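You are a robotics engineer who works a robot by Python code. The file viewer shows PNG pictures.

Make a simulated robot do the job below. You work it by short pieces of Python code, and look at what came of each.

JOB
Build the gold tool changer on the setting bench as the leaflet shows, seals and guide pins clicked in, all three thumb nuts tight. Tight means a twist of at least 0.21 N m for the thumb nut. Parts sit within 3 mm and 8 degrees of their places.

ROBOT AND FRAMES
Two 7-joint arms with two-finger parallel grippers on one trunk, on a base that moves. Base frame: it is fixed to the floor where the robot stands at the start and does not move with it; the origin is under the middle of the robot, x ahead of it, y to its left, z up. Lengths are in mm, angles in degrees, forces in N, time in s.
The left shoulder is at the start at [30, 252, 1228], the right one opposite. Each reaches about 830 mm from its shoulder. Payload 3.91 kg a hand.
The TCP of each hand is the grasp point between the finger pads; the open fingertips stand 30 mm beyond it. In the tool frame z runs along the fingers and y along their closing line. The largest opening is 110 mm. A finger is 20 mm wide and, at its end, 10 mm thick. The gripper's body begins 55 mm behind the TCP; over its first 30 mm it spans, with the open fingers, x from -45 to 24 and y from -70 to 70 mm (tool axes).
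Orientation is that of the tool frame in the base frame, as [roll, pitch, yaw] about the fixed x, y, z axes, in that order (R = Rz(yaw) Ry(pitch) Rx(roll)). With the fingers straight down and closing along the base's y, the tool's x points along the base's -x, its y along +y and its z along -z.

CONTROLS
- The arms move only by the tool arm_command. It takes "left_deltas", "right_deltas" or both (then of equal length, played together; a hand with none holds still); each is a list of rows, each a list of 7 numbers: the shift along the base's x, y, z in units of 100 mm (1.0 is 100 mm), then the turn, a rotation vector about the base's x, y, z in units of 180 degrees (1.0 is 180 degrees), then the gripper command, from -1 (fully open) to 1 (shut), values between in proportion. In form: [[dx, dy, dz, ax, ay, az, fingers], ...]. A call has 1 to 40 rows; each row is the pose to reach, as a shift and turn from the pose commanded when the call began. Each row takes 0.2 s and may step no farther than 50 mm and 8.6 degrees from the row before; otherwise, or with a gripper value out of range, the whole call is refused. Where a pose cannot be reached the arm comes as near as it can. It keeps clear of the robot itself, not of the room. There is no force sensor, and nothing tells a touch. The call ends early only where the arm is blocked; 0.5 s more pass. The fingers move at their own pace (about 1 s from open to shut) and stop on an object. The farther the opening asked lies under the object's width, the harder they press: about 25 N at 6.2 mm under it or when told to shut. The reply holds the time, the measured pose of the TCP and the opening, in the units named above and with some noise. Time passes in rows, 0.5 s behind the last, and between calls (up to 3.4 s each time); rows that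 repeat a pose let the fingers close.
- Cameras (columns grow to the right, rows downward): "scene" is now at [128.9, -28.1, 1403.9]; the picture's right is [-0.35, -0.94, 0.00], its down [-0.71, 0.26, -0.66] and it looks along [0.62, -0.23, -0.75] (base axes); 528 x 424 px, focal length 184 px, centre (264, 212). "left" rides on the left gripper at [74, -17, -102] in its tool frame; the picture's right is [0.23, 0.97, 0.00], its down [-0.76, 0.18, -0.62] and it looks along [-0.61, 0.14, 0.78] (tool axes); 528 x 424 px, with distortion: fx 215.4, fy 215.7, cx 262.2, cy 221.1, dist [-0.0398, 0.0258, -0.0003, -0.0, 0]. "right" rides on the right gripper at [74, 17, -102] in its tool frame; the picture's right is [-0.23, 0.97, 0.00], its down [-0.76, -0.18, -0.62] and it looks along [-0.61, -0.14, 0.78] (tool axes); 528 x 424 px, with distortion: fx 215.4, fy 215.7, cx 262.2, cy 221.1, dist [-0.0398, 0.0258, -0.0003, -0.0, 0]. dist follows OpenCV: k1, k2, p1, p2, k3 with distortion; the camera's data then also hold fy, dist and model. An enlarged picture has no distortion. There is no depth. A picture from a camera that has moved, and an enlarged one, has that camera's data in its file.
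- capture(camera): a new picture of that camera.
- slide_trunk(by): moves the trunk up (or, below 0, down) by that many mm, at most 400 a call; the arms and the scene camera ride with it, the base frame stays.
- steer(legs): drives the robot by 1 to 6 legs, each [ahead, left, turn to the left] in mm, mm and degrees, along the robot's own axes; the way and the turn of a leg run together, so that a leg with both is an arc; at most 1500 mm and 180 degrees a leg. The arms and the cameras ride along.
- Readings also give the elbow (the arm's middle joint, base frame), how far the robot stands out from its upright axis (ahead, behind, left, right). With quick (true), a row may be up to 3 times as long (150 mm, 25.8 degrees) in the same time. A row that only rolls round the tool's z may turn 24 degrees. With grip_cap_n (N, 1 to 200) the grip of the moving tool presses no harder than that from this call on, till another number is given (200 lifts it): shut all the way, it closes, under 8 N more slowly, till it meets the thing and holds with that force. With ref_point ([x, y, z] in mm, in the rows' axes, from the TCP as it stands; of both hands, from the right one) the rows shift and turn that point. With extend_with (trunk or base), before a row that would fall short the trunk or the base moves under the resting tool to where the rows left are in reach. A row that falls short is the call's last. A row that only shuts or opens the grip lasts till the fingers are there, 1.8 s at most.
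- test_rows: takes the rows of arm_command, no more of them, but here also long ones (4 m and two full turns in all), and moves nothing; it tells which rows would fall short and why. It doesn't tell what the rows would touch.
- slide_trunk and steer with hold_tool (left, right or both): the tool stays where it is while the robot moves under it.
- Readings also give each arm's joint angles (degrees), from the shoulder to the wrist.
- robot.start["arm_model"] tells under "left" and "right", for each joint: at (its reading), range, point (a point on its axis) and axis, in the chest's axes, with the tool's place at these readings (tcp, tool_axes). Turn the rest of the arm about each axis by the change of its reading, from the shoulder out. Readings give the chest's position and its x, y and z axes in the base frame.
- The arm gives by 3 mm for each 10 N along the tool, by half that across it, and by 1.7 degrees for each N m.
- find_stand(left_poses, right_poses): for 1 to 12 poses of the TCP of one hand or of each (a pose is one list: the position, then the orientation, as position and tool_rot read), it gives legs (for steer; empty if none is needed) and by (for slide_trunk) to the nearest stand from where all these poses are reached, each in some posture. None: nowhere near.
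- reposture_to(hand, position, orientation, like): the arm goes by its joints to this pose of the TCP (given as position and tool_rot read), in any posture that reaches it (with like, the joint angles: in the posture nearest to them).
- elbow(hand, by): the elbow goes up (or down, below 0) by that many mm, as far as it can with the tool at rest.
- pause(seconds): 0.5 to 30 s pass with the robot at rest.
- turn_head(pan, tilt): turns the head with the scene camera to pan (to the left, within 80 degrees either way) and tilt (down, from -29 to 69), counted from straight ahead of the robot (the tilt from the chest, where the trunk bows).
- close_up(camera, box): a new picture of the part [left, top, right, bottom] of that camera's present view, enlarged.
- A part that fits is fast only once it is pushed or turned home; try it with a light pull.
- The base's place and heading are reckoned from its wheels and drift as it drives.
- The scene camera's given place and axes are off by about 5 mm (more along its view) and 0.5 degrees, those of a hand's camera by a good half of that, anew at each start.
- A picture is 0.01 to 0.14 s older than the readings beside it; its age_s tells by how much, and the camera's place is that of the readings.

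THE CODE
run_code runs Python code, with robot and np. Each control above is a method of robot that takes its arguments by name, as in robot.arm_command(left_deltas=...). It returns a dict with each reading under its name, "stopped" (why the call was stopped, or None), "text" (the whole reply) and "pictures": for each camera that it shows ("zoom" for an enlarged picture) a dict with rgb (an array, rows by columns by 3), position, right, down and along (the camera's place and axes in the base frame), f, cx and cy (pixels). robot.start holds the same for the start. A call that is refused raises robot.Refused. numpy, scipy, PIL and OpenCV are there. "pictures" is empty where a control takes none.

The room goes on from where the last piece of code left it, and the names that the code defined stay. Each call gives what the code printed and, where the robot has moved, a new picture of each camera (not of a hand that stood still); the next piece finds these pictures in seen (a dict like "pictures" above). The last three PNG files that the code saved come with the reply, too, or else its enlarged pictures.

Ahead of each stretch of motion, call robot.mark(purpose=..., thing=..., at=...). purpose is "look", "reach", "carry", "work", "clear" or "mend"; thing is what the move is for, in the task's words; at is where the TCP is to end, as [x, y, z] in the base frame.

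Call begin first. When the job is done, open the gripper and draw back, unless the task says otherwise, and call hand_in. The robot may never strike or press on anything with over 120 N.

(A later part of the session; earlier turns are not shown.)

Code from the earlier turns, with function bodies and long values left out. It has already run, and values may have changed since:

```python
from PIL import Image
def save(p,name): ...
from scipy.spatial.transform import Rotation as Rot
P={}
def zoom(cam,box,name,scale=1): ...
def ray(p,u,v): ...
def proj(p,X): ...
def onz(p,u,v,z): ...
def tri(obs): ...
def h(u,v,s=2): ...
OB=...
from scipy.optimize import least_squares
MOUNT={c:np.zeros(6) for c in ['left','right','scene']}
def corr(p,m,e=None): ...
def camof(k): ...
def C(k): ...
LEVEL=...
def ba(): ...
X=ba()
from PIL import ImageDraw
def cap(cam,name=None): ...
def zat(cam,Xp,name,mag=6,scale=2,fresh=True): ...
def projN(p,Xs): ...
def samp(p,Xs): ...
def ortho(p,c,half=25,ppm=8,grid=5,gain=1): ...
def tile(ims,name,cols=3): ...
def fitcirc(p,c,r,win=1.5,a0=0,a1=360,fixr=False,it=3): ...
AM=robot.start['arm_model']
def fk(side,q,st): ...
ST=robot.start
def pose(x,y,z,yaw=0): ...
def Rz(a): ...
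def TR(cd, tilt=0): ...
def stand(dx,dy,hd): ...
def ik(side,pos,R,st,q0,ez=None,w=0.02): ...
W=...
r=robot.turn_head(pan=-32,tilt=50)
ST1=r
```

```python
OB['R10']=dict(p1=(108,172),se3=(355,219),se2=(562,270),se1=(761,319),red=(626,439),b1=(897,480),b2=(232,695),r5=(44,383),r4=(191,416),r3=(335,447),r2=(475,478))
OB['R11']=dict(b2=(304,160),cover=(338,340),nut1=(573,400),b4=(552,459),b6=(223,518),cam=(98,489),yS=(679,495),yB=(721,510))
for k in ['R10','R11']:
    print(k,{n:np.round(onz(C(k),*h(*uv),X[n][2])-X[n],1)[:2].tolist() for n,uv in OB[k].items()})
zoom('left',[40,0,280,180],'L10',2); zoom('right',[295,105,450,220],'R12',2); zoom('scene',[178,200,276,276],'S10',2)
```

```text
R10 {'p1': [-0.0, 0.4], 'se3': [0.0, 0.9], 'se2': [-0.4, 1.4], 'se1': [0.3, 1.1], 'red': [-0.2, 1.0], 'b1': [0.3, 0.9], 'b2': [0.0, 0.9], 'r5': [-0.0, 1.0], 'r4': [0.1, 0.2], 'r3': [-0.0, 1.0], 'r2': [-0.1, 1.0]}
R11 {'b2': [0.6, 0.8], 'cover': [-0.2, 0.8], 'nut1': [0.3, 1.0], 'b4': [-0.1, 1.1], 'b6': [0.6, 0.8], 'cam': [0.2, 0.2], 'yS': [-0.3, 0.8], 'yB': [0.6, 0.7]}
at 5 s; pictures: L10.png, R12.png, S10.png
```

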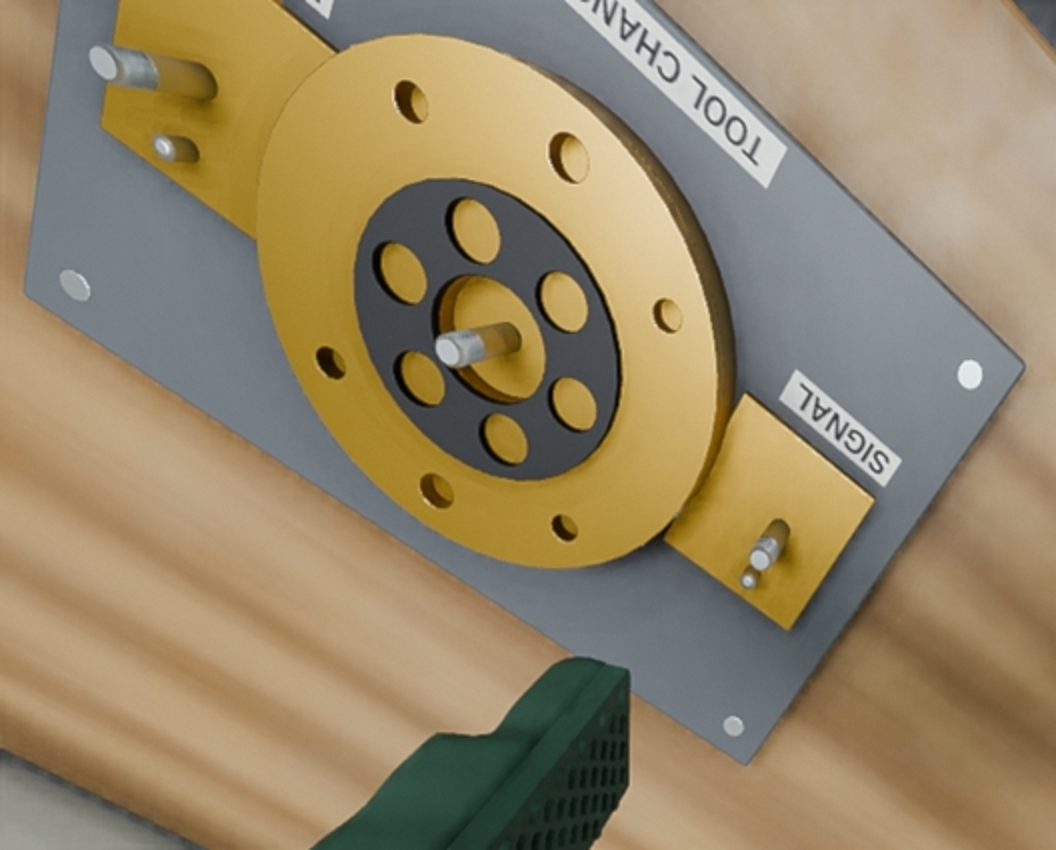

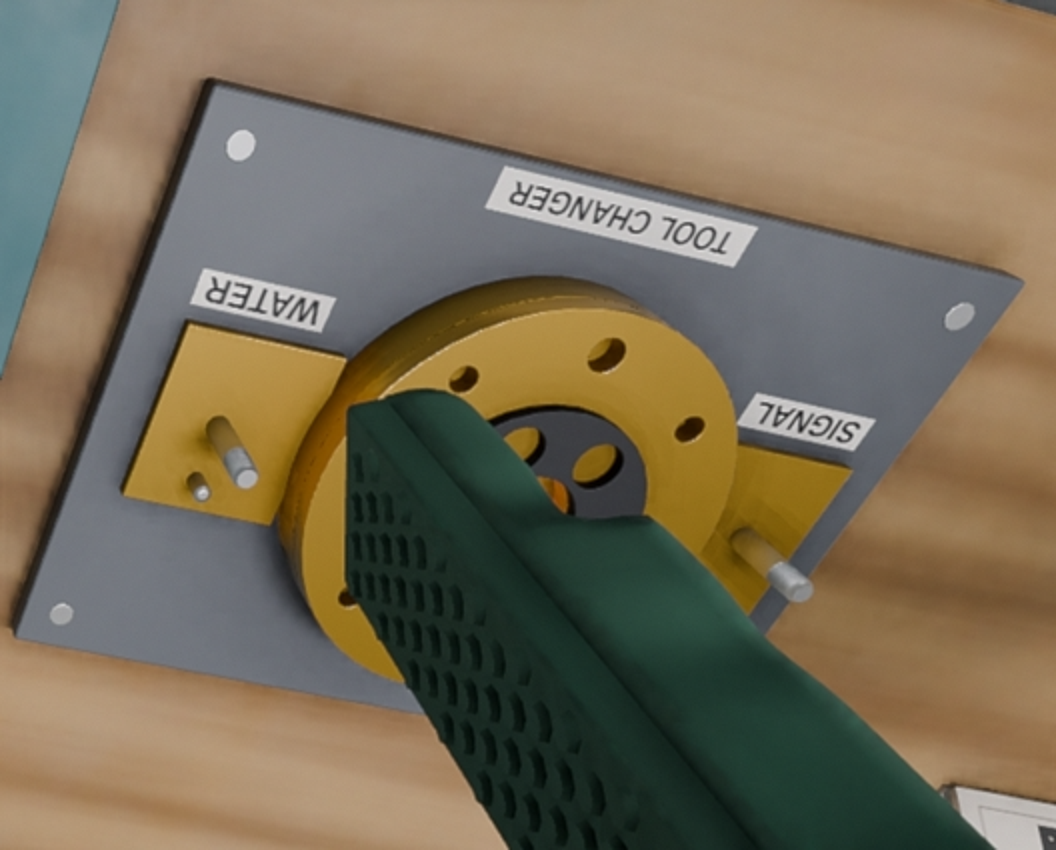

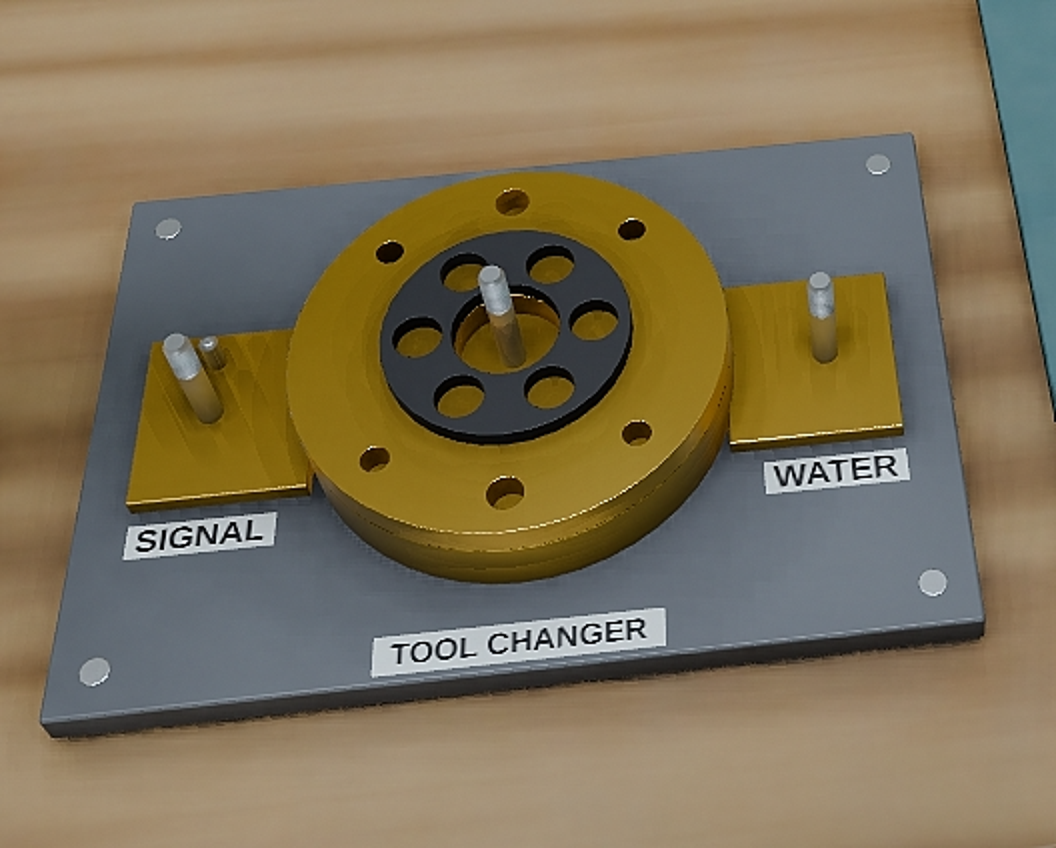

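```python
OB['L10']=dict(sFR=(75,285),sNL=(969,374),sFL=(733,726),seNR=(411,102),pinN=(568,157),seNL=(667,315),seFR=(330,362),pinF=(436,491),seFL=(565,527),stC=(449,353),stW=(103,62),stS=(760,559),dW=(163,147),dS=(748,581))
OB['R12']=dict(sNR=(241,145),sNL=(959,316),sFR=(61,614),seNR=(463,378),pinN=(606,354),seNL=(690,429),stW=(246,478),dW=(202,494),stS=(800,590))
OB['S10']=dict(sFL=(168,229),sFR=(878,164),sNL=(94,671),sNR=(932,583),seFL=(389,252),pinF=(512,201),seFR=(631,229),seNL=(374,459),pinN=(505,493),seNR=(636,433),stC=(490,273),stS=(175,343),stW=(820,279),dS=(208,343))
for k in ['L0','S0','R0']:
    for n in ['stC','stS','stW']: OB[k].pop(n,None)
OBS={k:{n:np.array(h(*uv)) for n,uv in OB[k].items()} for k in OB}
SIG={k:{n:0.5 for n in OB[k]} for k in OB}
RAD={**{n:4.3 for n in ['seNR','seNL','seFR','seFL','red','nut1','nut2','nut3','cover','cam','yB','bB']},'pinN':5.3,'pinF':5.3,'yS':3.3,'bS':3.3,**{n:4.5 for n in ['sNR','sNL','sFR','sFL']},**{n:2.5 for n in ['se1','se2','se3','se4']}}
def inst(k): return (camof(k),)+tuple(np.round(P[k]['position'],1))
OLD={inst(k) for k in ['L0','S0','R0']}
ERR={}; STAND=np.zeros(3)
def move2(p,s):
    R=Rz(s[2]); q=dict(p); q['position']=R@np.array(p['position'])+[s[0],s[1],0]
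    for a in ['right','down','along']: q[a]=R@np.array(p[a])
    return q
def Cx(k,M,E,S):
    q=corr(P[k],M[camof(k)],E.get(inst(k)))
    return move2(q,S) if inst(k) in OLD else q
def C(k): return Cx(k,MOUNT,ERR,STAND)
def refine(k,names=None,verbose=False):
    q=C(k)
    for n in (names or list(OBS[k])):
        if n in RAD:
            c0=onz(q,*OBS[k][n],X[n][2]); c,r,e=fitcirc(q,c0,RAD[n],win=1.0)
            ok=e<0.2 and abs(r-RAD[n])<0.5 and np.linalg.norm(c-c0)<0.8
            if verbose: print(k,n,np.round(c-c0,2)[:2],r,e,ok)
            if ok: OBS[k][n]=proj(q,c); SIG[k][n]=0.25
def ba():
    global STAND
    names=sorted({n for k in OBS for n in OBS[k] if len({inst(j) for j in OBS if n in OBS[j]})>=2})
    X0=np.array([X[n] if n in X else tri([(C(k),*OBS[k][n]) for k in OBS if n in OBS[k]])[0] for n in names])
    cams=['left','right','scene']; I=sorted({inst(k) for k in OBS}); ni=len(I); ix={n:i for i,n in enumerate(names)}
    sig={'left':np.array([1.7]*3+[.2]*3),'right':np.array([1.7]*3+[.2]*3),'scene':np.array([3,3,5,.35,.35,.35])}
    se=np.array([.5]*3+[.06]*3)
    D={k:([ix[n] for n in OBS[k] if n in ix],np.array([OBS[k][n] for n in OBS[k] if n in ix]),np.array([SIG[k][n] for n in OBS[k] if n in ix])) for k in OBS}
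    LV=[[ix[n] for n in g if n in ix] for g in LEVEL]
    def un(x): return {c:x[6*i:6*i+6] for i,c in enumerate(cams)},x[18:21],{j:x[21+6*i:27+6*i] for i,j in enumerate(I)},x[21+6*ni:].reshape(-1,3)
    def f(x):
        M,S,E,Xa=un(x); r=[M[c]/sig[c] for c in cams]+[S/[4,4,.4]]+[E[j]/se for j in I]
        for k in OBS:
            i,uv,s=D[k]
            if len(i): r.append(((projN(Cx(k,M,E,S),Xa[i])-uv)/s[:,None]).ravel())
        for g in LV:
            if g: z=Xa[g,2]; r.append((z-z.mean())/0.08)
        return np.concatenate(r)
    x0=np.r_[np.concatenate([MOUNT[c] for c in cams]),STAND,np.concatenate([ERR.get(j,np.zeros(6)) for j in I]),X0.ravel()]
    s=least_squares(f,x0,loss='soft_l1',max_nfev=40)
    M,S,E,Xa=un(s.x); MOUNT.update(M); ERR.update(E); STAND=S; X.update(dict(zip(names,Xa)))
    print('rms',np.sqrt(np.mean(s.fun**2)),'mount',MOUNT,'stand',STAND)
ba()
for k in OBS: refine(k,verbose=(k in ['L10','R10','S10']))
ba()
for j in ERR: print(j,ERR[j])
for n in X: print(n,X[n])
def camtool(p,pos,rpy):
    R=Rot.from_euler('xyz',rpy,degrees=True).as_matrix(); q=dict(p)
    q['position']=R.T@(np.array(p['position'])-pos)
    for a in ['right','down','along']: q[a]=R.T@np.array(p[a])
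    return q
for k,uv in [('R12',(348,407)),('R12',(347,585)),('R11',(375,390)),('R11',(441,512))]:
    q=camtool(corr(P[k],MOUNT['right']),ST1['right_position'],ST1['right_tool_rot']); print(q['position'],onz(q,*h(*uv),30))
```

```text
rms 0.4523622658632689 mount {'left': array([-0.65,  1.04,  0.33, -0.1 ,  0.04, -0.22]), 'right': array([ 0.2 , -2.1 , -0.39,  0.04, -0.24, -0.02]), 'scene': array([-4.61, -0.92, -1.34,  0.24, -0.19,  0.03])} stand [-0.08  2.07 -0.18]
R10 se3 [ 0.22 -0.18] 2.56 0.04 True
R10 se2 [ 0.08 -0.16] 2.54 0.03 True
R10 se1 [-0.04 -0.19] 2.5 0.02 True
R10 red [ 0.3  -0.01] 4.36 0.03 True
L10 sFR [ 0.09 -0.12] 4.18 0.08 True
L10 sNL [-0.09  0.2 ] 4.15 0.03 True
L10 sFL [-0.04  0.05] 4.28 0.1 True
L10 seNR [-0.09  0.04] 4.31 0.05 True
L10 pinN [-0.02  0.33] 5.46 0.05 True
L10 seNL [0.05 0.22] 4.35 0.05 True
L10 seFR [0.02 0.23] 4.23 0.08 True
L10 pinF [-0.28  0.17] 5.33 0.06 True
L10 seFL [ 0.27 -0.15] 4.21 0.08 True
S10 sFL [0.37 0.05] 4.21 0.09 True
S10 sFR [0.14 0.11] 4.21 0.07 True
S10 sNL [-0.11 -0.04] 4.24 0.07 True
S10 sNR [ 0.26 -0.18] 4.16 0.06 True
S10 seFL [-0.07 -0.12] 4.22 0.06 True
S10 pinF [-0.59  0.06] 5.36 0.05 True
S10 seFR [-0.32 -0.11] 4.17 0.07 True
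S10 seNL [-0.07 -0.08] 4.26 0.07 True
S10 pinN [0.05 0.08] 5.41 0.07 True
S10 seNR [-0.06 -0.12] 4.26 0.06 True
rms 0.45219606796060857 mount {'left': array([-0.68,  0.91,  0.18, -0.08,  0.05, -0.22]), 'right': array([-0.01, -2.46, -0.29,  0.04, -0.22, -0.02]), 'scene': array([-4.76, -1.12, -1.35,  0.21, -0.17,  0.01])} stand [ 0.05  2.   -0.18]
('left', np.float64(423.7), np.float64(26.5), np.float64(1248.2)) [-0.03 -0.13  0.26 -0.01 -0.03  0.03]
('left', np.float64(448.4), np.float64(220.4), np.float64(1248.0)) [-0.03  0.22 -0.24  0.01  0.03 -0.06]
('right', np.float64(227.6), np.float64(-293.1), np.float64(1331.6)) [ 0.05 -0.08  0.09  0.01  0.   -0.08]
('right', np.float64(371.7), np.float64(-146.4), np.float64(1330.9)) [-0.05 -0.05 -0.11 -0.01 -0.02  0.07]
('scene', np.float64(132.4), np.float64(28.8), np.float64(1409.5)) [-0.02 -0.04 -0.11  0.   -0.01  0.01]
('scene', np.float64(186.6), np.float64(53.0), np.float64(1402.5)) [-0.05  0.01  0.1   0.    0.   -0.01]
b1 [469.52 -92.54 872.93]
b2 [ 570.04 -323.18  872.93]
b3 [ 502.84 -422.47  872.93]
b4 [ 694.36 -236.05  872.93]
b5 [ 699.52 -306.44  872.93]
b6 [ 743.39 -383.73  872.93]
bB [ 757.48 -295.66  893.76]
bS [ 762.27 -313.95  893.76]
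cam [ 725.29 -429.1   883.1 ]
cover [ 645.85 -320.56  872.97]
dS [582.12 204.83 890.05]
dW [563.96  13.7  890.05]
mNL [402.38 -43.05 865.73]
mNR [ 361.3  -474.95  865.74]
nut1 [ 657.7  -225.08  881.04]
nut2 [ 644.71 -479.76  881.04]
nut3 [ 447.19 -418.25  881.04]
p1 [ 410.4  -322.04  906.45]
p2 [ 404.62 -381.97  906.45]
pinF [607.63 106.01 903.17]
pinN [500.27 116.34 903.16]
r2 [ 486.43 -233.04  867.47]
r3 [ 482.03 -278.93  867.47]
r4 [ 477.9  -324.48  867.46]
r5 [ 473.53 -370.48  867.46]
red [ 467.3  -182.47  875.21]
sFL [645.88 223.73 873.54]
sFR [622.99 -16.84 873.53]
sNL [484.87 239.21 873.56]
sNR [461.92  -1.45 873.54]
se1 [ 427.29 -142.94  885.  ]
se2 [ 421.67 -202.7   885.01]
se3 [ 416.03 -262.43  885.  ]
se4 [ 464.94 -462.3   885.01]
seFL [595.58 145.47 903.17]
seFR [588.34  69.55 903.18]
seNL [519.64 152.8  903.17]
seNR [512.34  76.83 903.17]
stC [554.56 111.22 936.22]
stS [562.88 206.35 917.88]
stW [545.01  15.42 917.91]
yB [ 698.75 -161.    892.32]
yS [ 692.88 -179.04  892.32]
[  75.82   16.44 -101.99] [10.48 55.91 30.  ]
[  75.82   16.44 -101.99] [-9.2  55.96 30.  ]
[  75.82   16.44 -101.99] [ 10.6  -56.79  30.  ]
[  75.82   16.44 -101.99] [ -8.21 -56.74  30.  ]
at 5 s; pictures: none, as the robot has not moved
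```

```python
CT=(X['seNR']+X['seNL']+X['seFR']+X['seFL']+X['pinN']+X['pinF'])/6; print('centre',CT)
def lookpose(cam,target,roll,off=12):
    d=np.array(target,float)-cam; d/=np.linalg.norm(d)
    dn=np.array([0,0,-1.]); x=dn-d*(dn@d); x/=np.linalg.norm(x)
    x=Rot.from_rotvec(d*np.radians(roll)).apply(x); y=np.cross(d,x)
    R=np.array([x,y,d]).T@Rot.from_euler('y',off,degrees=True).as_matrix()
    return np.array(cam)-R@np.array([74,-17,-102.]),R
def rpy(R): return Rot.from_matrix(R).as_euler('xyz',degrees=True)
def Rof(st,side): return Rot.from_euler('xyz',st[side+'_tool_rot'],degrees=True).as_matrix()
for roll in [0,30,60,90,-30,-60,-90,-120]:
    p,R=lookpose(np.array([405,462,1015.]),[554,111,915],roll)
    R0=Rof(ST1,'left'); rv=Rot.from_matrix(R@R0.T).as_rotvec(); p0=np.array(ST1['left_position'])
    q=np.array(ST1['left_joint angles']); em=0
    for t in np.linspace(0,1,12)[1:]:
        q,e,el=ik('left',p0+t*(p-p0),Rot.from_rotvec(rv*t).as_matrix()@R0,ST1,q); em=max(em,e)
    d=(p-p0)/100
    print(roll,np.round(p),np.round(R[:,2],2),round(np.degrees(np.linalg.norm(rv))),np.round(q),round(em,1),np.round(el),robot.test_rows(left_deltas=[[*d,*(rv/np.pi),-1]])['text'][:200])
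```

```text
centre [553.97 111.17 903.17]
0 [ 469.  354. 1035.] [ 0.35 -0.82 -0.45] 104 [ 127.   42. -144.   98. -160.  -39. -119.] 17.8 [ 167.  579. 1307.] left hand would fall short: row 1 (row 1: joint 7 at its end (1 is at the shoulder); short by 55.0 mm and 38.0 degrees; another posture of the arm reaches the last pose; with extend_with the robot loo
30 [ 444.  343. 1037.] [ 0.45 -0.79 -0.42] 124 [ 129.   48. -144.  109. -154.  -27. -157.] 0.3 [ 136.  596. 1304.] every row is in reach
60 [ 420.  336. 1025.] [ 0.53 -0.78 -0.35] 147 [ 126.   53. -138.  115. -164.  -20. -172.] 14.4 [ 111.  609. 1287.] left hand would fall short: row 1 (row 1: joint 5, 7 at its end (1 is at the shoulder); short by 16.0 mm and 13.0 degrees; another posture of the arm reaches the last pose; with extend_with the robot 
90 [ 403.  335. 1002.] [ 0.56 -0.79 -0.25] 170 [ 139.   44. -147.  121. -164.   -8. -172.] 53.9 [ 139.  579. 1349.] left hand would fall short: row 1 (row 1: joint 5, 7 at its end (1 is at the shoulder); short by 61.0 mm and 53.0 degrees; another posture of the arm reaches the last pose; with extend_with the robot 
-30 [ 489.  367. 1020.] [ 0.26 -0.87 -0.42] 87 [  64.   47.  -50.  109.  -90.   56. -172.] 40.1 [ 110.  580. 1084.] left hand would fall short: row 1 (row 1: joint 7 at its end (1 is at the shoulder); short by 51.0 mm and 27.0 degrees; another posture of the arm reaches the last pose; with extend_with the robot loo
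-60 [498. 378. 996.] [ 0.19 -0.92 -0.35] 77 [  49.   19.  -11.   85.  -90.   96. -172.] 24.9 [157. 467. 985.] left hand would fall short: row 1 (row 1: joint 7 at its end (1 is at the shoulder); short by 34.0 mm and 15.0 degrees; another posture of the arm reaches the last pose; with extend_with the robot loo
-90 [494. 383. 969.] [ 0.18 -0.95 -0.25] 76 [  55.   28.  -30.   66.  -65.   88. -172.] 0.0 [ 157.  506. 1017.] every row is in reach
-120 [478. 383. 947.] [ 0.21 -0.97 -0.15] 85 [  66.   40.  -66.   66.  -30.   73. -161.] 0.0 [ 142.  555. 1066.] every row is in reach
at 5 s; pictures: scene
```

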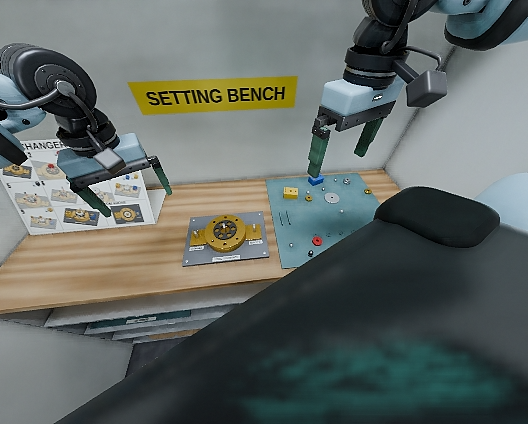

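```python
from scipy.interpolate import CubicSpline, PchipInterpolator
from scipy.spatial.transform import Slerp
def g_of(o): return float(np.clip(1-2*o/110.,-1,1))
H={s:dict(p=np.array(ST1[s+'_position'],float),R=Rof(ST1,s),o=110.) for s in ['left','right']}
LAST=ST1; LOG=[]
def rows_of(side,poses):
    p0,R0=H[side]['p'],H[side]['R']
    return [[*map(float,(np.array(p)-p0)/100),*map(float,Rot.from_matrix(R@R0.T).as_rotvec()/np.pi),g_of(o)] for p,R,o in poses]
def send(side,poses,test=False,**kw):
    global LAST
    rows=rows_of(side,poses)
    if test: return robot.test_rows(**{side+'_deltas':rows})['text']
    r=robot.arm_command(**{side+'_deltas':rows},**kw); LAST=r
    H[side].update(p=np.array(poses[-1][0],float),R=poses[-1][1],o=poses[-1][2]); report(side,r); return r
def report(side,r):
    dp=np.array(r[side+'_position'])-H[side]['p']; dr=Rot.from_matrix(Rof(r,side)@H[side]['R'].T).as_rotvec(degrees=True)
    LOG.append((r['time'],side,H[side]['p'].copy(),dp,dr,r[side+'_opening']))
    print('t',r['time'],side,'cmd',H[side]['p'],'read-cmd',dp,dr,'open',r[side+'_opening'],'q',np.round(r[side+'_joint angles']),'elbow',np.round(r[side+'_elbow']),'chest',r['chest position'],'STOPPED '+str(r['stopped']) if r['stopped'] else '')
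    extra=[l for l in r['text'].split('\n') if not any(l.startswith(k) for k in ['time','left_','right_','trunk travel','robot x','stands out','chest ','head pan'])]
    if extra: print('   ',extra)
def ease(n):
    t=np.arange(1,n+1)/n; return 0.6*(t*t*(3-2*t))+0.4*t
def line(side,p,R,o=None,v=42,w=7.5):
    p0,R0,o0=H[side]['p'],H[side]['R'],H[side]['o']; o=o0 if o is None else o
    rv=Rot.from_matrix(R@R0.T).as_rotvec(); n=max(1,int(np.ceil(1.3*max(np.linalg.norm(p-p0)/v,np.degrees(np.linalg.norm(rv))/w))))
    return [(p0+t*(np.array(p)-p0),Rot.from_rotvec(rv*t).as_matrix()@R0,o) for t in ease(n)]
pL,RL=lookpose(np.array([418,445,1040.]),[554,111,915],-115)
corners=np.array([[x,y,z] for x,y,z in [(-45,70,-55),(-45,-70,-55),(24,70,-55),(24,-70,-55),(10,65,30),(-10,65,30),(10,-65,30),(-10,-65,30)]])
print(pL,(corners@RL.T+pL))
PL=line('left',pL,RL); print(len(PL),send('left',PL,test=True), min((corners@R.T+p)[:,2].min() for p,R,o in PL))
ph=np.array([X['red'][0],X['red'][1],1000.])
q1,e,el=ik('right',ph,TR(170),ST1,np.array([30,60,-35,136,-115,105,-100.]),ez=1100); print(q1,e,el)
q0=np.array(ST1['right_joint angles'])
for t in np.linspace(0,1,9):
    p,R,pts=fk('right',q0+t*(q1-q0),ST1); print(np.round(p),np.round(R[:,2],2),np.round(pts[3]))
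```

```text
[490.76 370.24 967.29] [[ 483.34  443.28  899.76]
 [ 553.81  427.11 1019.65]
 [ 425.1   424.12  931.41]
 [ 495.57  407.94 1051.3 ]
 [ 455.15  346.36  909.1 ]
 [ 472.03  351.92  899.93]
 [ 520.58  331.35 1020.42]
 [ 537.47  336.9  1011.25]]
14 every row is in reach 899.7629388601697
[  25.85   66.48   -8.84  135.75 -104.5   108.39 -102.74] 0.006546767768649527 [ 326.93 -442.26 1100.14]
[ 448. -137. 1230.] [ 0.  0. -1.] [ 309. -413. 1420.]
[ 461. -169. 1207.] [ 0.01 -0.   -1.  ] [ 308. -438. 1385.]
[ 469. -195. 1180.] [ 0.01 -0.   -1.  ] [ 308. -457. 1347.]
[ 474. -213. 1150.] [ 0.01 -0.01 -1.  ] [ 309. -470. 1306.]
[ 477. -223. 1117.] [-0.   -0.01 -1.  ] [ 311. -478. 1264.]
[ 477. -224. 1085.] [-0.01 -0.01 -1.  ] [ 314. -478. 1222.]
[ 475. -218. 1054.] [-0.01 -0.01 -1.  ] [ 317. -473. 1179.]
[ 472. -204. 1025.] [-0.01 -0.01 -1.  ] [ 322. -460. 1139.]
[ 467. -182. 1000.] [ 0. -0. -1.] [ 327. -442. 1100.]
at 5 s; pictures: scene
```

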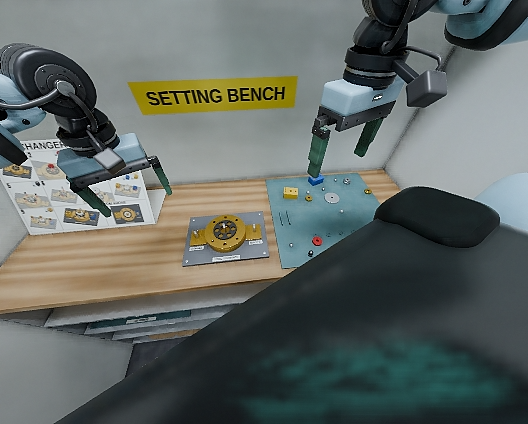

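```python
robot.mark(purpose='clear',thing='left hand, away from the tool changer',at=pL.tolist())
send('left',PL)
robot.mark(purpose='reach',thing='red disc',at=ph.tolist())
r=robot.reposture_to(hand='right',position=ph.tolist(),orientation=rpy(TR(170)).tolist(),like=q1.tolist())
LAST=r; H['right'].update(p=ph.copy(),R=TR(170)); report('right',r)
```

```text
t 8.2 left cmd [490.76 370.24 967.29] read-cmd [ 0.84 -0.94 -0.79] [-0.04 -0.12  0.13] open 109.9 q [  70.   40.  -68.   69.  -35.   71. -159.] elbow [ 150.  554. 1080.] chest [68.9, 55.1, 1234.6] 
    ["left joints allow a turn about the tool's z of: [20.0, -360.0]"]
t 10.7 right cmd [ 467.3  -182.47 1000.  ] read-cmd [-0.6  -0.43 -0.1 ] [0.02 0.1  0.1 ] open 110.0 q [  30.   72.  -15.  136. -102.  103. -102.] elbow [ 333. -453. 1127.] chest [69.3, 55.3, 1234.0]
at 11 s; pictures: scene, right, left
```

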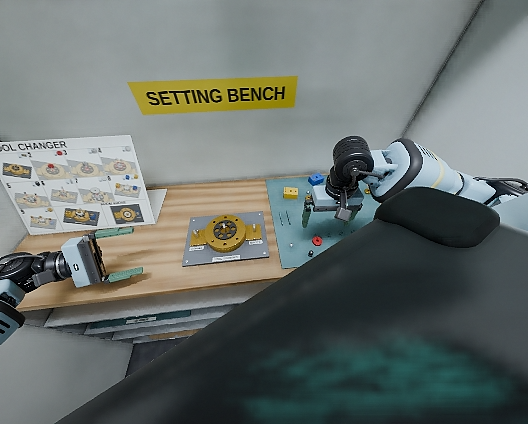

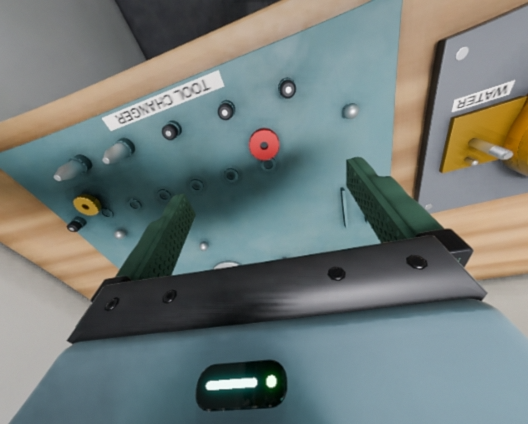

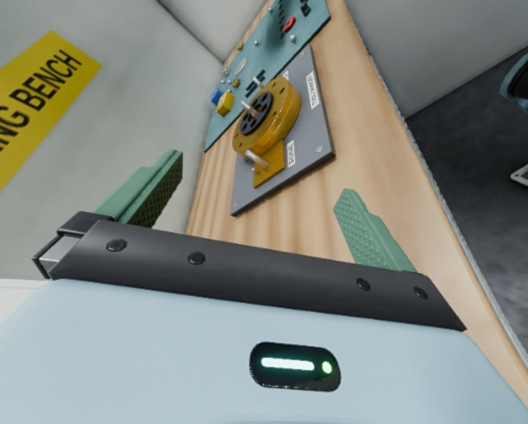

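```python
def auto(k,names,win=2.0,verbose=True):
    q=C(k); OBS.setdefault(k,{}); SIG.setdefault(k,{}); hh,ww=np.array(q['rgb']).shape[:2]
    for n in names:
        u,v=proj(q,X[n])
        if not(15<u<ww-15 and 15<v<hh-15): continue
        c,r,e=fitcirc(q,X[n],RAD[n],win=win,fixr=True); c,r,e=fitcirc(q,c,RAD[n],win=0.8)
        ok=e<0.15 and abs(r-RAD[n])<0.35
        if verbose: print(k,n,np.round(c-X[n],2)[:2],r,e,ok)
        if ok: OBS[k][n]=proj(q,c); SIG[k][n]=0.3
def elev(p,c,w=30,hgt=25,ppm=8,grid=5,gain=1):
    d=np.array(c,float)-p['position']; d[2]=0; d/=np.linalg.norm(d); rt=np.array([d[1],-d[0],0])
    su=(np.arange(int(2*w*ppm))+.5)/ppm-w; sv=(np.arange(int(2*hgt*ppm))+.5)/ppm-hgt
    G=np.array(c,float)+su[None,:,None]*rt-sv[:,None,None]*np.array([0,0,1.])
    im=Image.fromarray(np.clip(samp(p,G)*gain,0,255).astype(np.uint8)); dr=ImageDraw.Draw(im)
    for i in range(-int(w//grid),int(w//grid)+1):
        for j in range(-int(hgt//grid),int(hgt//grid)+1):
            u=(w+i*grid)*ppm-.5; v=(hgt+j*grid)*ppm-.5; dr.ellipse([u-1,v-1,u+1,v+1],fill=(255,0,255) if i==0 or j==0 else (255,255,255))
    return im
for n in ['sNR','sNL','sFR','sFL']: RAD[n]=4.2
for n in ['r2','r3','r4','r5']: RAD[n]=5.0
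zat('right',X['red']+[-20,-10,0],'R20',mag=3); zat('right',X['stW']+[-40,0,-30],'R21',mag=3); zat('right',X['p2']+[30,0,-20],'R22',mag=3)
auto('R20',['red','se1','se2','se3','r2','r3']); auto('R21',['sNR','sFR']); auto('R22',['nut3','se4','se3','r4','r5'])
zat('left',CT+[0,0,10],'L20',mag=4)
tile([elev(C('L20'),CT+[0,0,12],w=75,hgt=50,ppm=7,grid=10)],'t1')
```

```text
R20 red [2.71 1.18] 4.42 0.01 True
R20 se1 [ 0.11 -0.11] 2.47 0.35 False
R20 se2 [-1.74 -1.09] 2.5 0.17 False
R20 se3 [-1.61 -1.11] 2.45 0.28 False
R20 r2 [-0.2   0.47] 5.23 0.21 False
R20 r3 [ 0.06 -0.13] 5.29 0.24 False
R21 sNR [2.5  2.58] 4.22 0.03 True
R22 nut3 [ 2.96 -0.11] 4.3 0.04 True
R22 se4 [-1.62  0.33] 2.58 0.24 False
R22 se3 [-1.59 -1.29] 2.34 0.31 False
R22 r4 [-0.08  0.64] 4.99 0.26 False
R22 r5 [-0.36 -0.32] 4.91 0.3 False
at 11 s; pictures: R22.png, L20.png, t1.png
```

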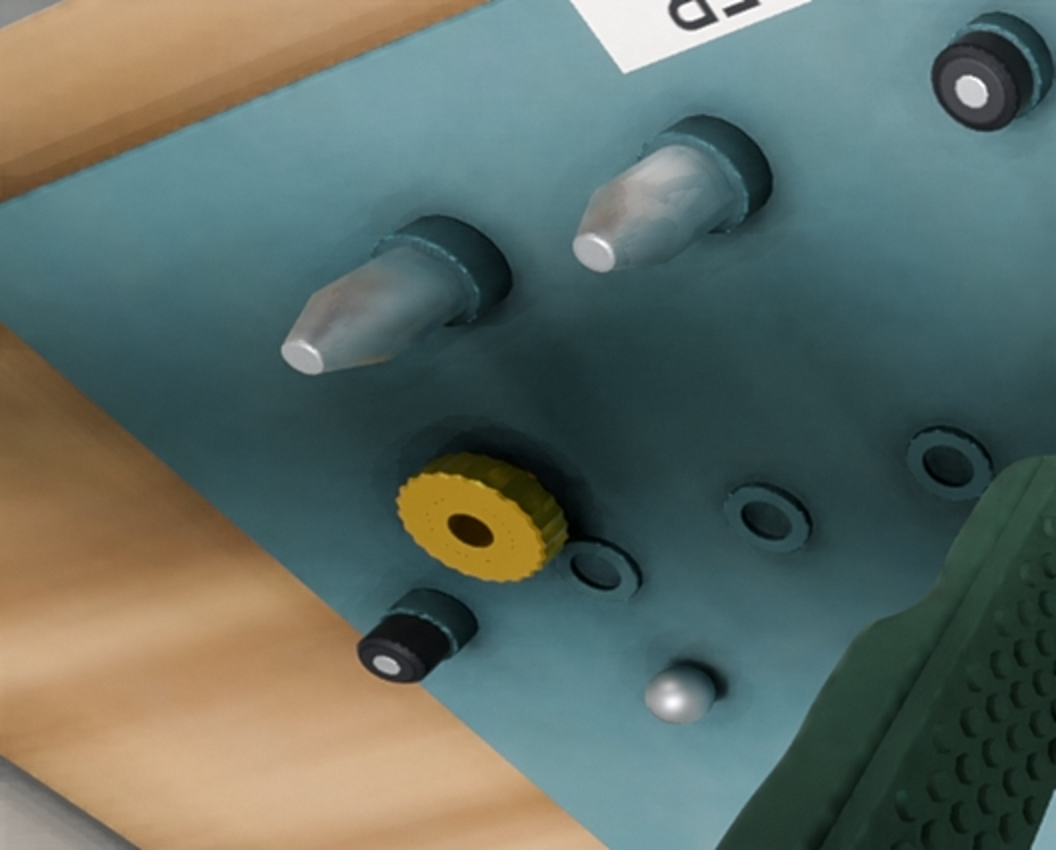

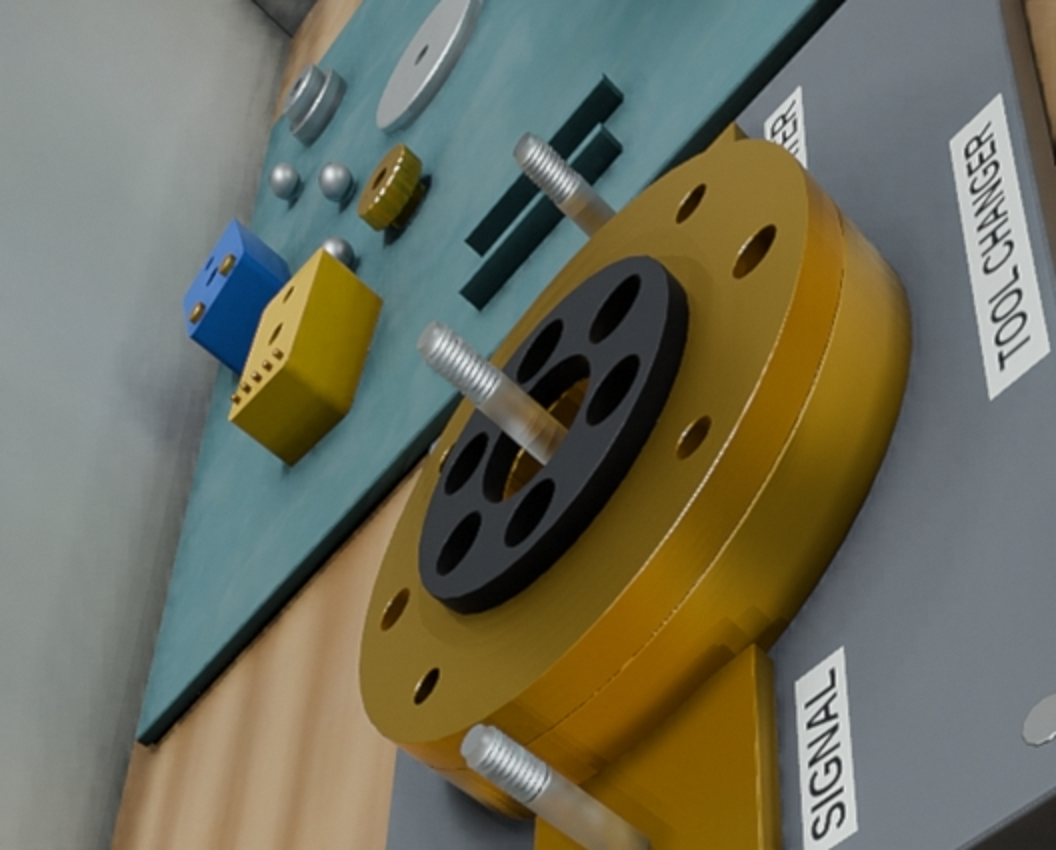

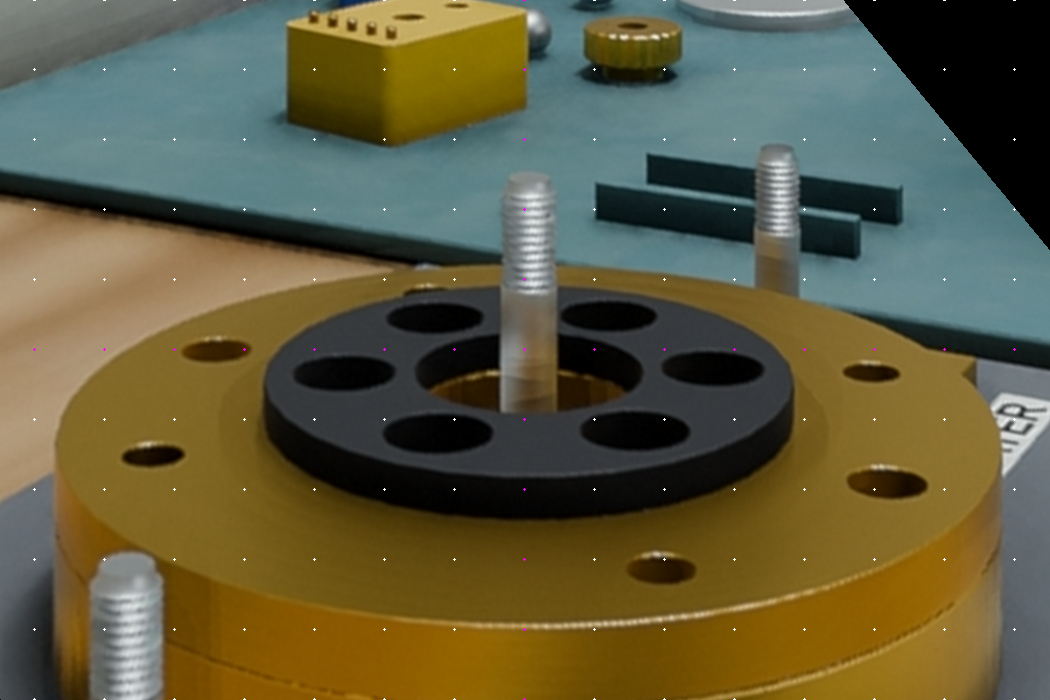

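```python
def add(k,d,s=0.5):
    OBS.setdefault(k,{}); SIG.setdefault(k,{})
    for n,uv in d.items(): OBS[k][n]=np.array(h(*uv)); SIG[k][n]=s
add('L20',dict(seNR=(691,203),pinN=(755,251),seNL=(693,437),pinF=(394,609),seFL=(427,686),stC=(426,337),stW=(523,146),stS=(473,742),cover=(422,54),nut1=(379,179),yB=(276,334),yS=(289,293),b5=(335,182),b6=(284,181)))
add('R22',dict(se3=(971,91),se4=(387,664),p1=(594,252),p2=(303,357),b3=(680,693),r4=(950,463),r5=(767,517)))
ba()
auto('R20',['red','se1','se2','se3','r2','r3']); auto('R21',['sNR','sFR']); auto('R22',['nut3','se4','se3','r4','r5'])
ba()
for j in ERR: print(j[0],np.array(j[1:]),ERR[j])
print({n:np.round(X[n],1).tolist() for n in ['red','se1','pinN','pinF','stC','r2','b1','mNL']})
for k in ['R20','R21','R22','L20']: print(k,{n:np.round(proj(C(k),X[n])-OBS[k][n],1).tolist() for n in OBS[k]})
tile([Image.open('R20.png')],'t1')
```

```text
rms 0.5408834533705134 mount {'left': array([-0.64,  2.39, -0.64, -0.15,  0.08, -0.37]), 'right': array([ 0.11, -1.08, -0.78, -0.03, -0.19, -0.08]), 'scene': array([-4.52, -2.39, -1.84,  0.27, -0.24, -0.06])} stand [ 0.46  2.13 -0.16]
R20 red [-0.02  0.07] 4.38 0.01 True
R20 se1 [-0.01  0.17] 2.45 0.02 True
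R20 se2 [0.02 0.1 ] 2.48 0.02 True
R20 se3 [ 0.04 -0.01] 2.52 0.03 True
R20 r2 [ 0.64 -0.36] 5.29 0.02 True
R20 r3 [ 0.71 -0.65] 5.24 0.02 True
R21 sNR [0.01 0.01] 4.18 0.04 True
R22 nut3 [-0.01  0.04] 4.28 0.03 True
R22 se4 [ 0.01 -0.13] 2.7 0.07 True
R22 se3 [ 0.06 -0.01] 2.53 0.02 True
R22 r4 [ 0.48 -1.1 ] 5.24 0.03 True
R22 r5 [ 0.62 -1.14] 5.23 0.03 True
rms 0.6107621393715413 mount {'left': array([-0.47,  2.45, -0.5 , -0.12,  0.07, -0.37]), 'right': array([ 0.36, -1.04, -0.7 ,  0.01, -0.21, -0.08]), 'scene': array([-4.71, -2.16, -1.7 ,  0.27, -0.22, -0.07])} stand [ 0.45  2.22 -0.16]
left [ 423.7   26.5 1248.2] [ 0.03 -0.04  0.02  0.02 -0.05  0.08]
left [ 448.4  220.4 1248. ] [-0.12  0.02 -0.33  0.01  0.04 -0.04]
right [ 227.6 -293.1 1331.6] [ 0.3   0.08 -0.02 -0.02  0.03 -0.09]
right [ 371.7 -146.4 1330.9] [ 0.23  0.43 -0.19 -0.02  0.01  0.04]
scene [ 132.4   28.8 1409.5] [ 0.21  0.07 -0.15 -0.01  0.02  0.01]
scene [ 186.6   53.  1402.5] [-0.31 -0.12  0.13  0.01 -0.02 -0.01]
left [ 418.6  442.8 1040.6] [ 0.05  0.15  0.24 -0.05  0.01 -0.04]
right [ 398.6 -152.7 1103.5] [-0.9  -1.64  0.14  0.05 -0.07  0.01]
{'red': [468.6, -181.7, 877.5], 'se1': [428.6, -142.3, 887.0], 'pinN': [501.1, 116.8, 905.1], 'pinF': [608.5, 106.7, 905.2], 'stC': [555.2, 111.9, 938.5], 'r2': [488.0, -232.2, 870.7], 'b1': [470.7, -91.9, 875.7], 'mNL': [403.6, -42.6, 867.8]}
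R20 {'red': [-0.1, 0.3], 'se1': [-0.1, 0.1], 'se2': [-0.1, 0.1], 'se3': [0.0, 0.0], 'r2': [0.0, -0.3], 'r3': [0.0, -0.4]}
R21 {'sNR': [0.1, 0.0]}
R22 {'nut3': [-0.1, 0.2], 'se3': [-0.0, -0.0], 'se4': [-0.1, 0.2], 'p1': [0.1, -0.1], 'p2': [-0.0, -0.1], 'b3': [-0.1, 0.2], 'r4': [0.4, -0.3], 'r5': [0.1, -0.3]}
L20 {'seNR': [-0.1, -0.1], 'pinN': [-0.4, 0.2], 'seNL': [0.1, 0.3], 'pinF': [0.5, -0.1], 'seFL': [-0.2, -0.2], 'stC': [0.0, 0.1], 'stW': [-0.3, -0.5], 'stS': [0.6, -0.0], 'cover': [-0.4, -0.2], 'nut1': [0.1, -0.3], 'yB': [-0.4, -0.0], 'yS': [-0.4, 0.6], 'b5': [0.8, 0.1], 'b6': [0.6, 0.3]}
at 11 s; pictures: t1.png
```

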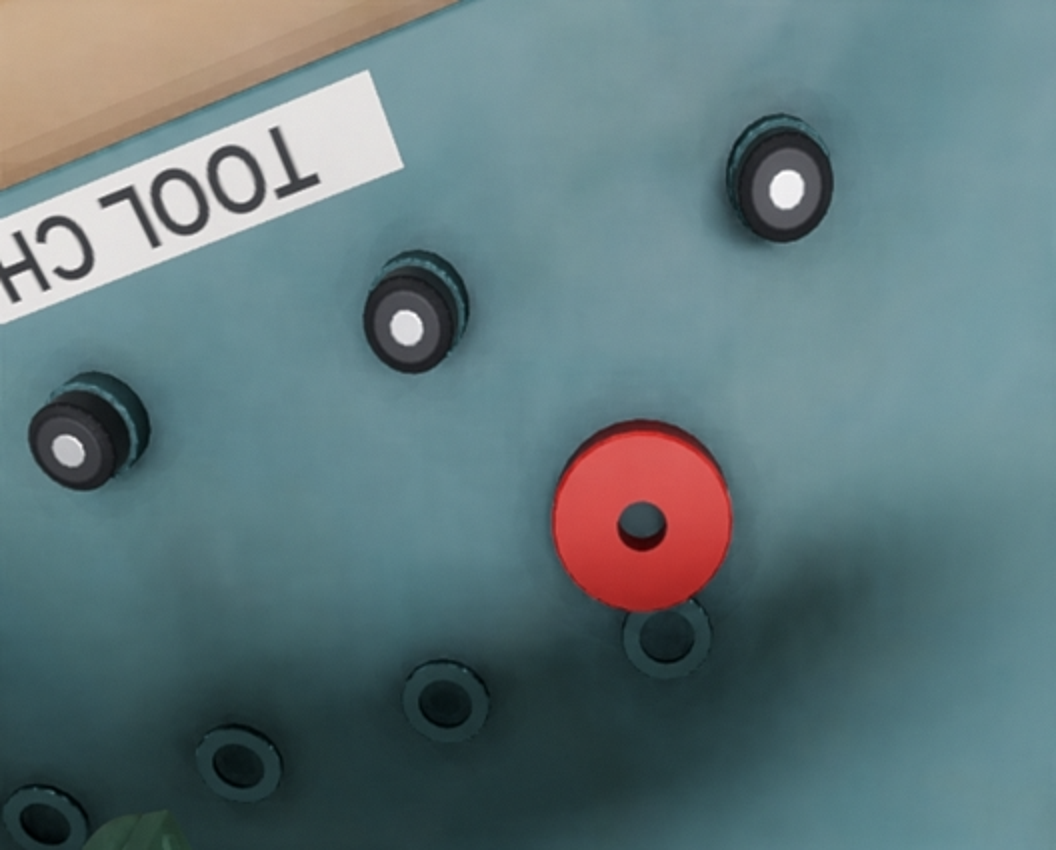

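```python
zoom('right',[140,160,228,231],'Fa110',2); zoom('right',[310,125,398,196],'Fb110',2)
REL=[]
_report=report
def report(side,r):
    _report(side,r)
    if side in r['pictures']:
        q=camtool(r['pictures'][side],r[side+'_position'],r[side+'_tool_rot']); REL.append((side,q['position'],np.array([q['right'],q['down'],q['along']]).T)); print('   cam in tool',q['position'],np.round(q['along'],4).tolist())
pg=np.array([X['red'][0],X['red'][1],925.])
robot.mark(purpose='reach',thing='red disc',at=[pg[0],pg[1],902.])
send('right',line('right',pg,TR(170),o=44,v=25))
zat('right',X['red']+[-15,0,0],'R30',mag=2); zat('left',pg+[0,0,-35],'L30',mag=6)
```

```text
t 11.9 right cmd [ 468.65 -181.7   925.  ] read-cmd [ 0.95  0.6  -0.3 ] [-0.  0.  0.] open 43.8 q [  24.   71.  -23.  132. -113.   93. -104.] elbow [ 320. -452. 1115.] chest [69.2, 55.2, 1233.9] 
    ["right joints allow a turn about the tool's z of: [290.0, -70.0]"]
at 12 s; pictures: scene, right, Fb110.png, R30.png, L30.png
```

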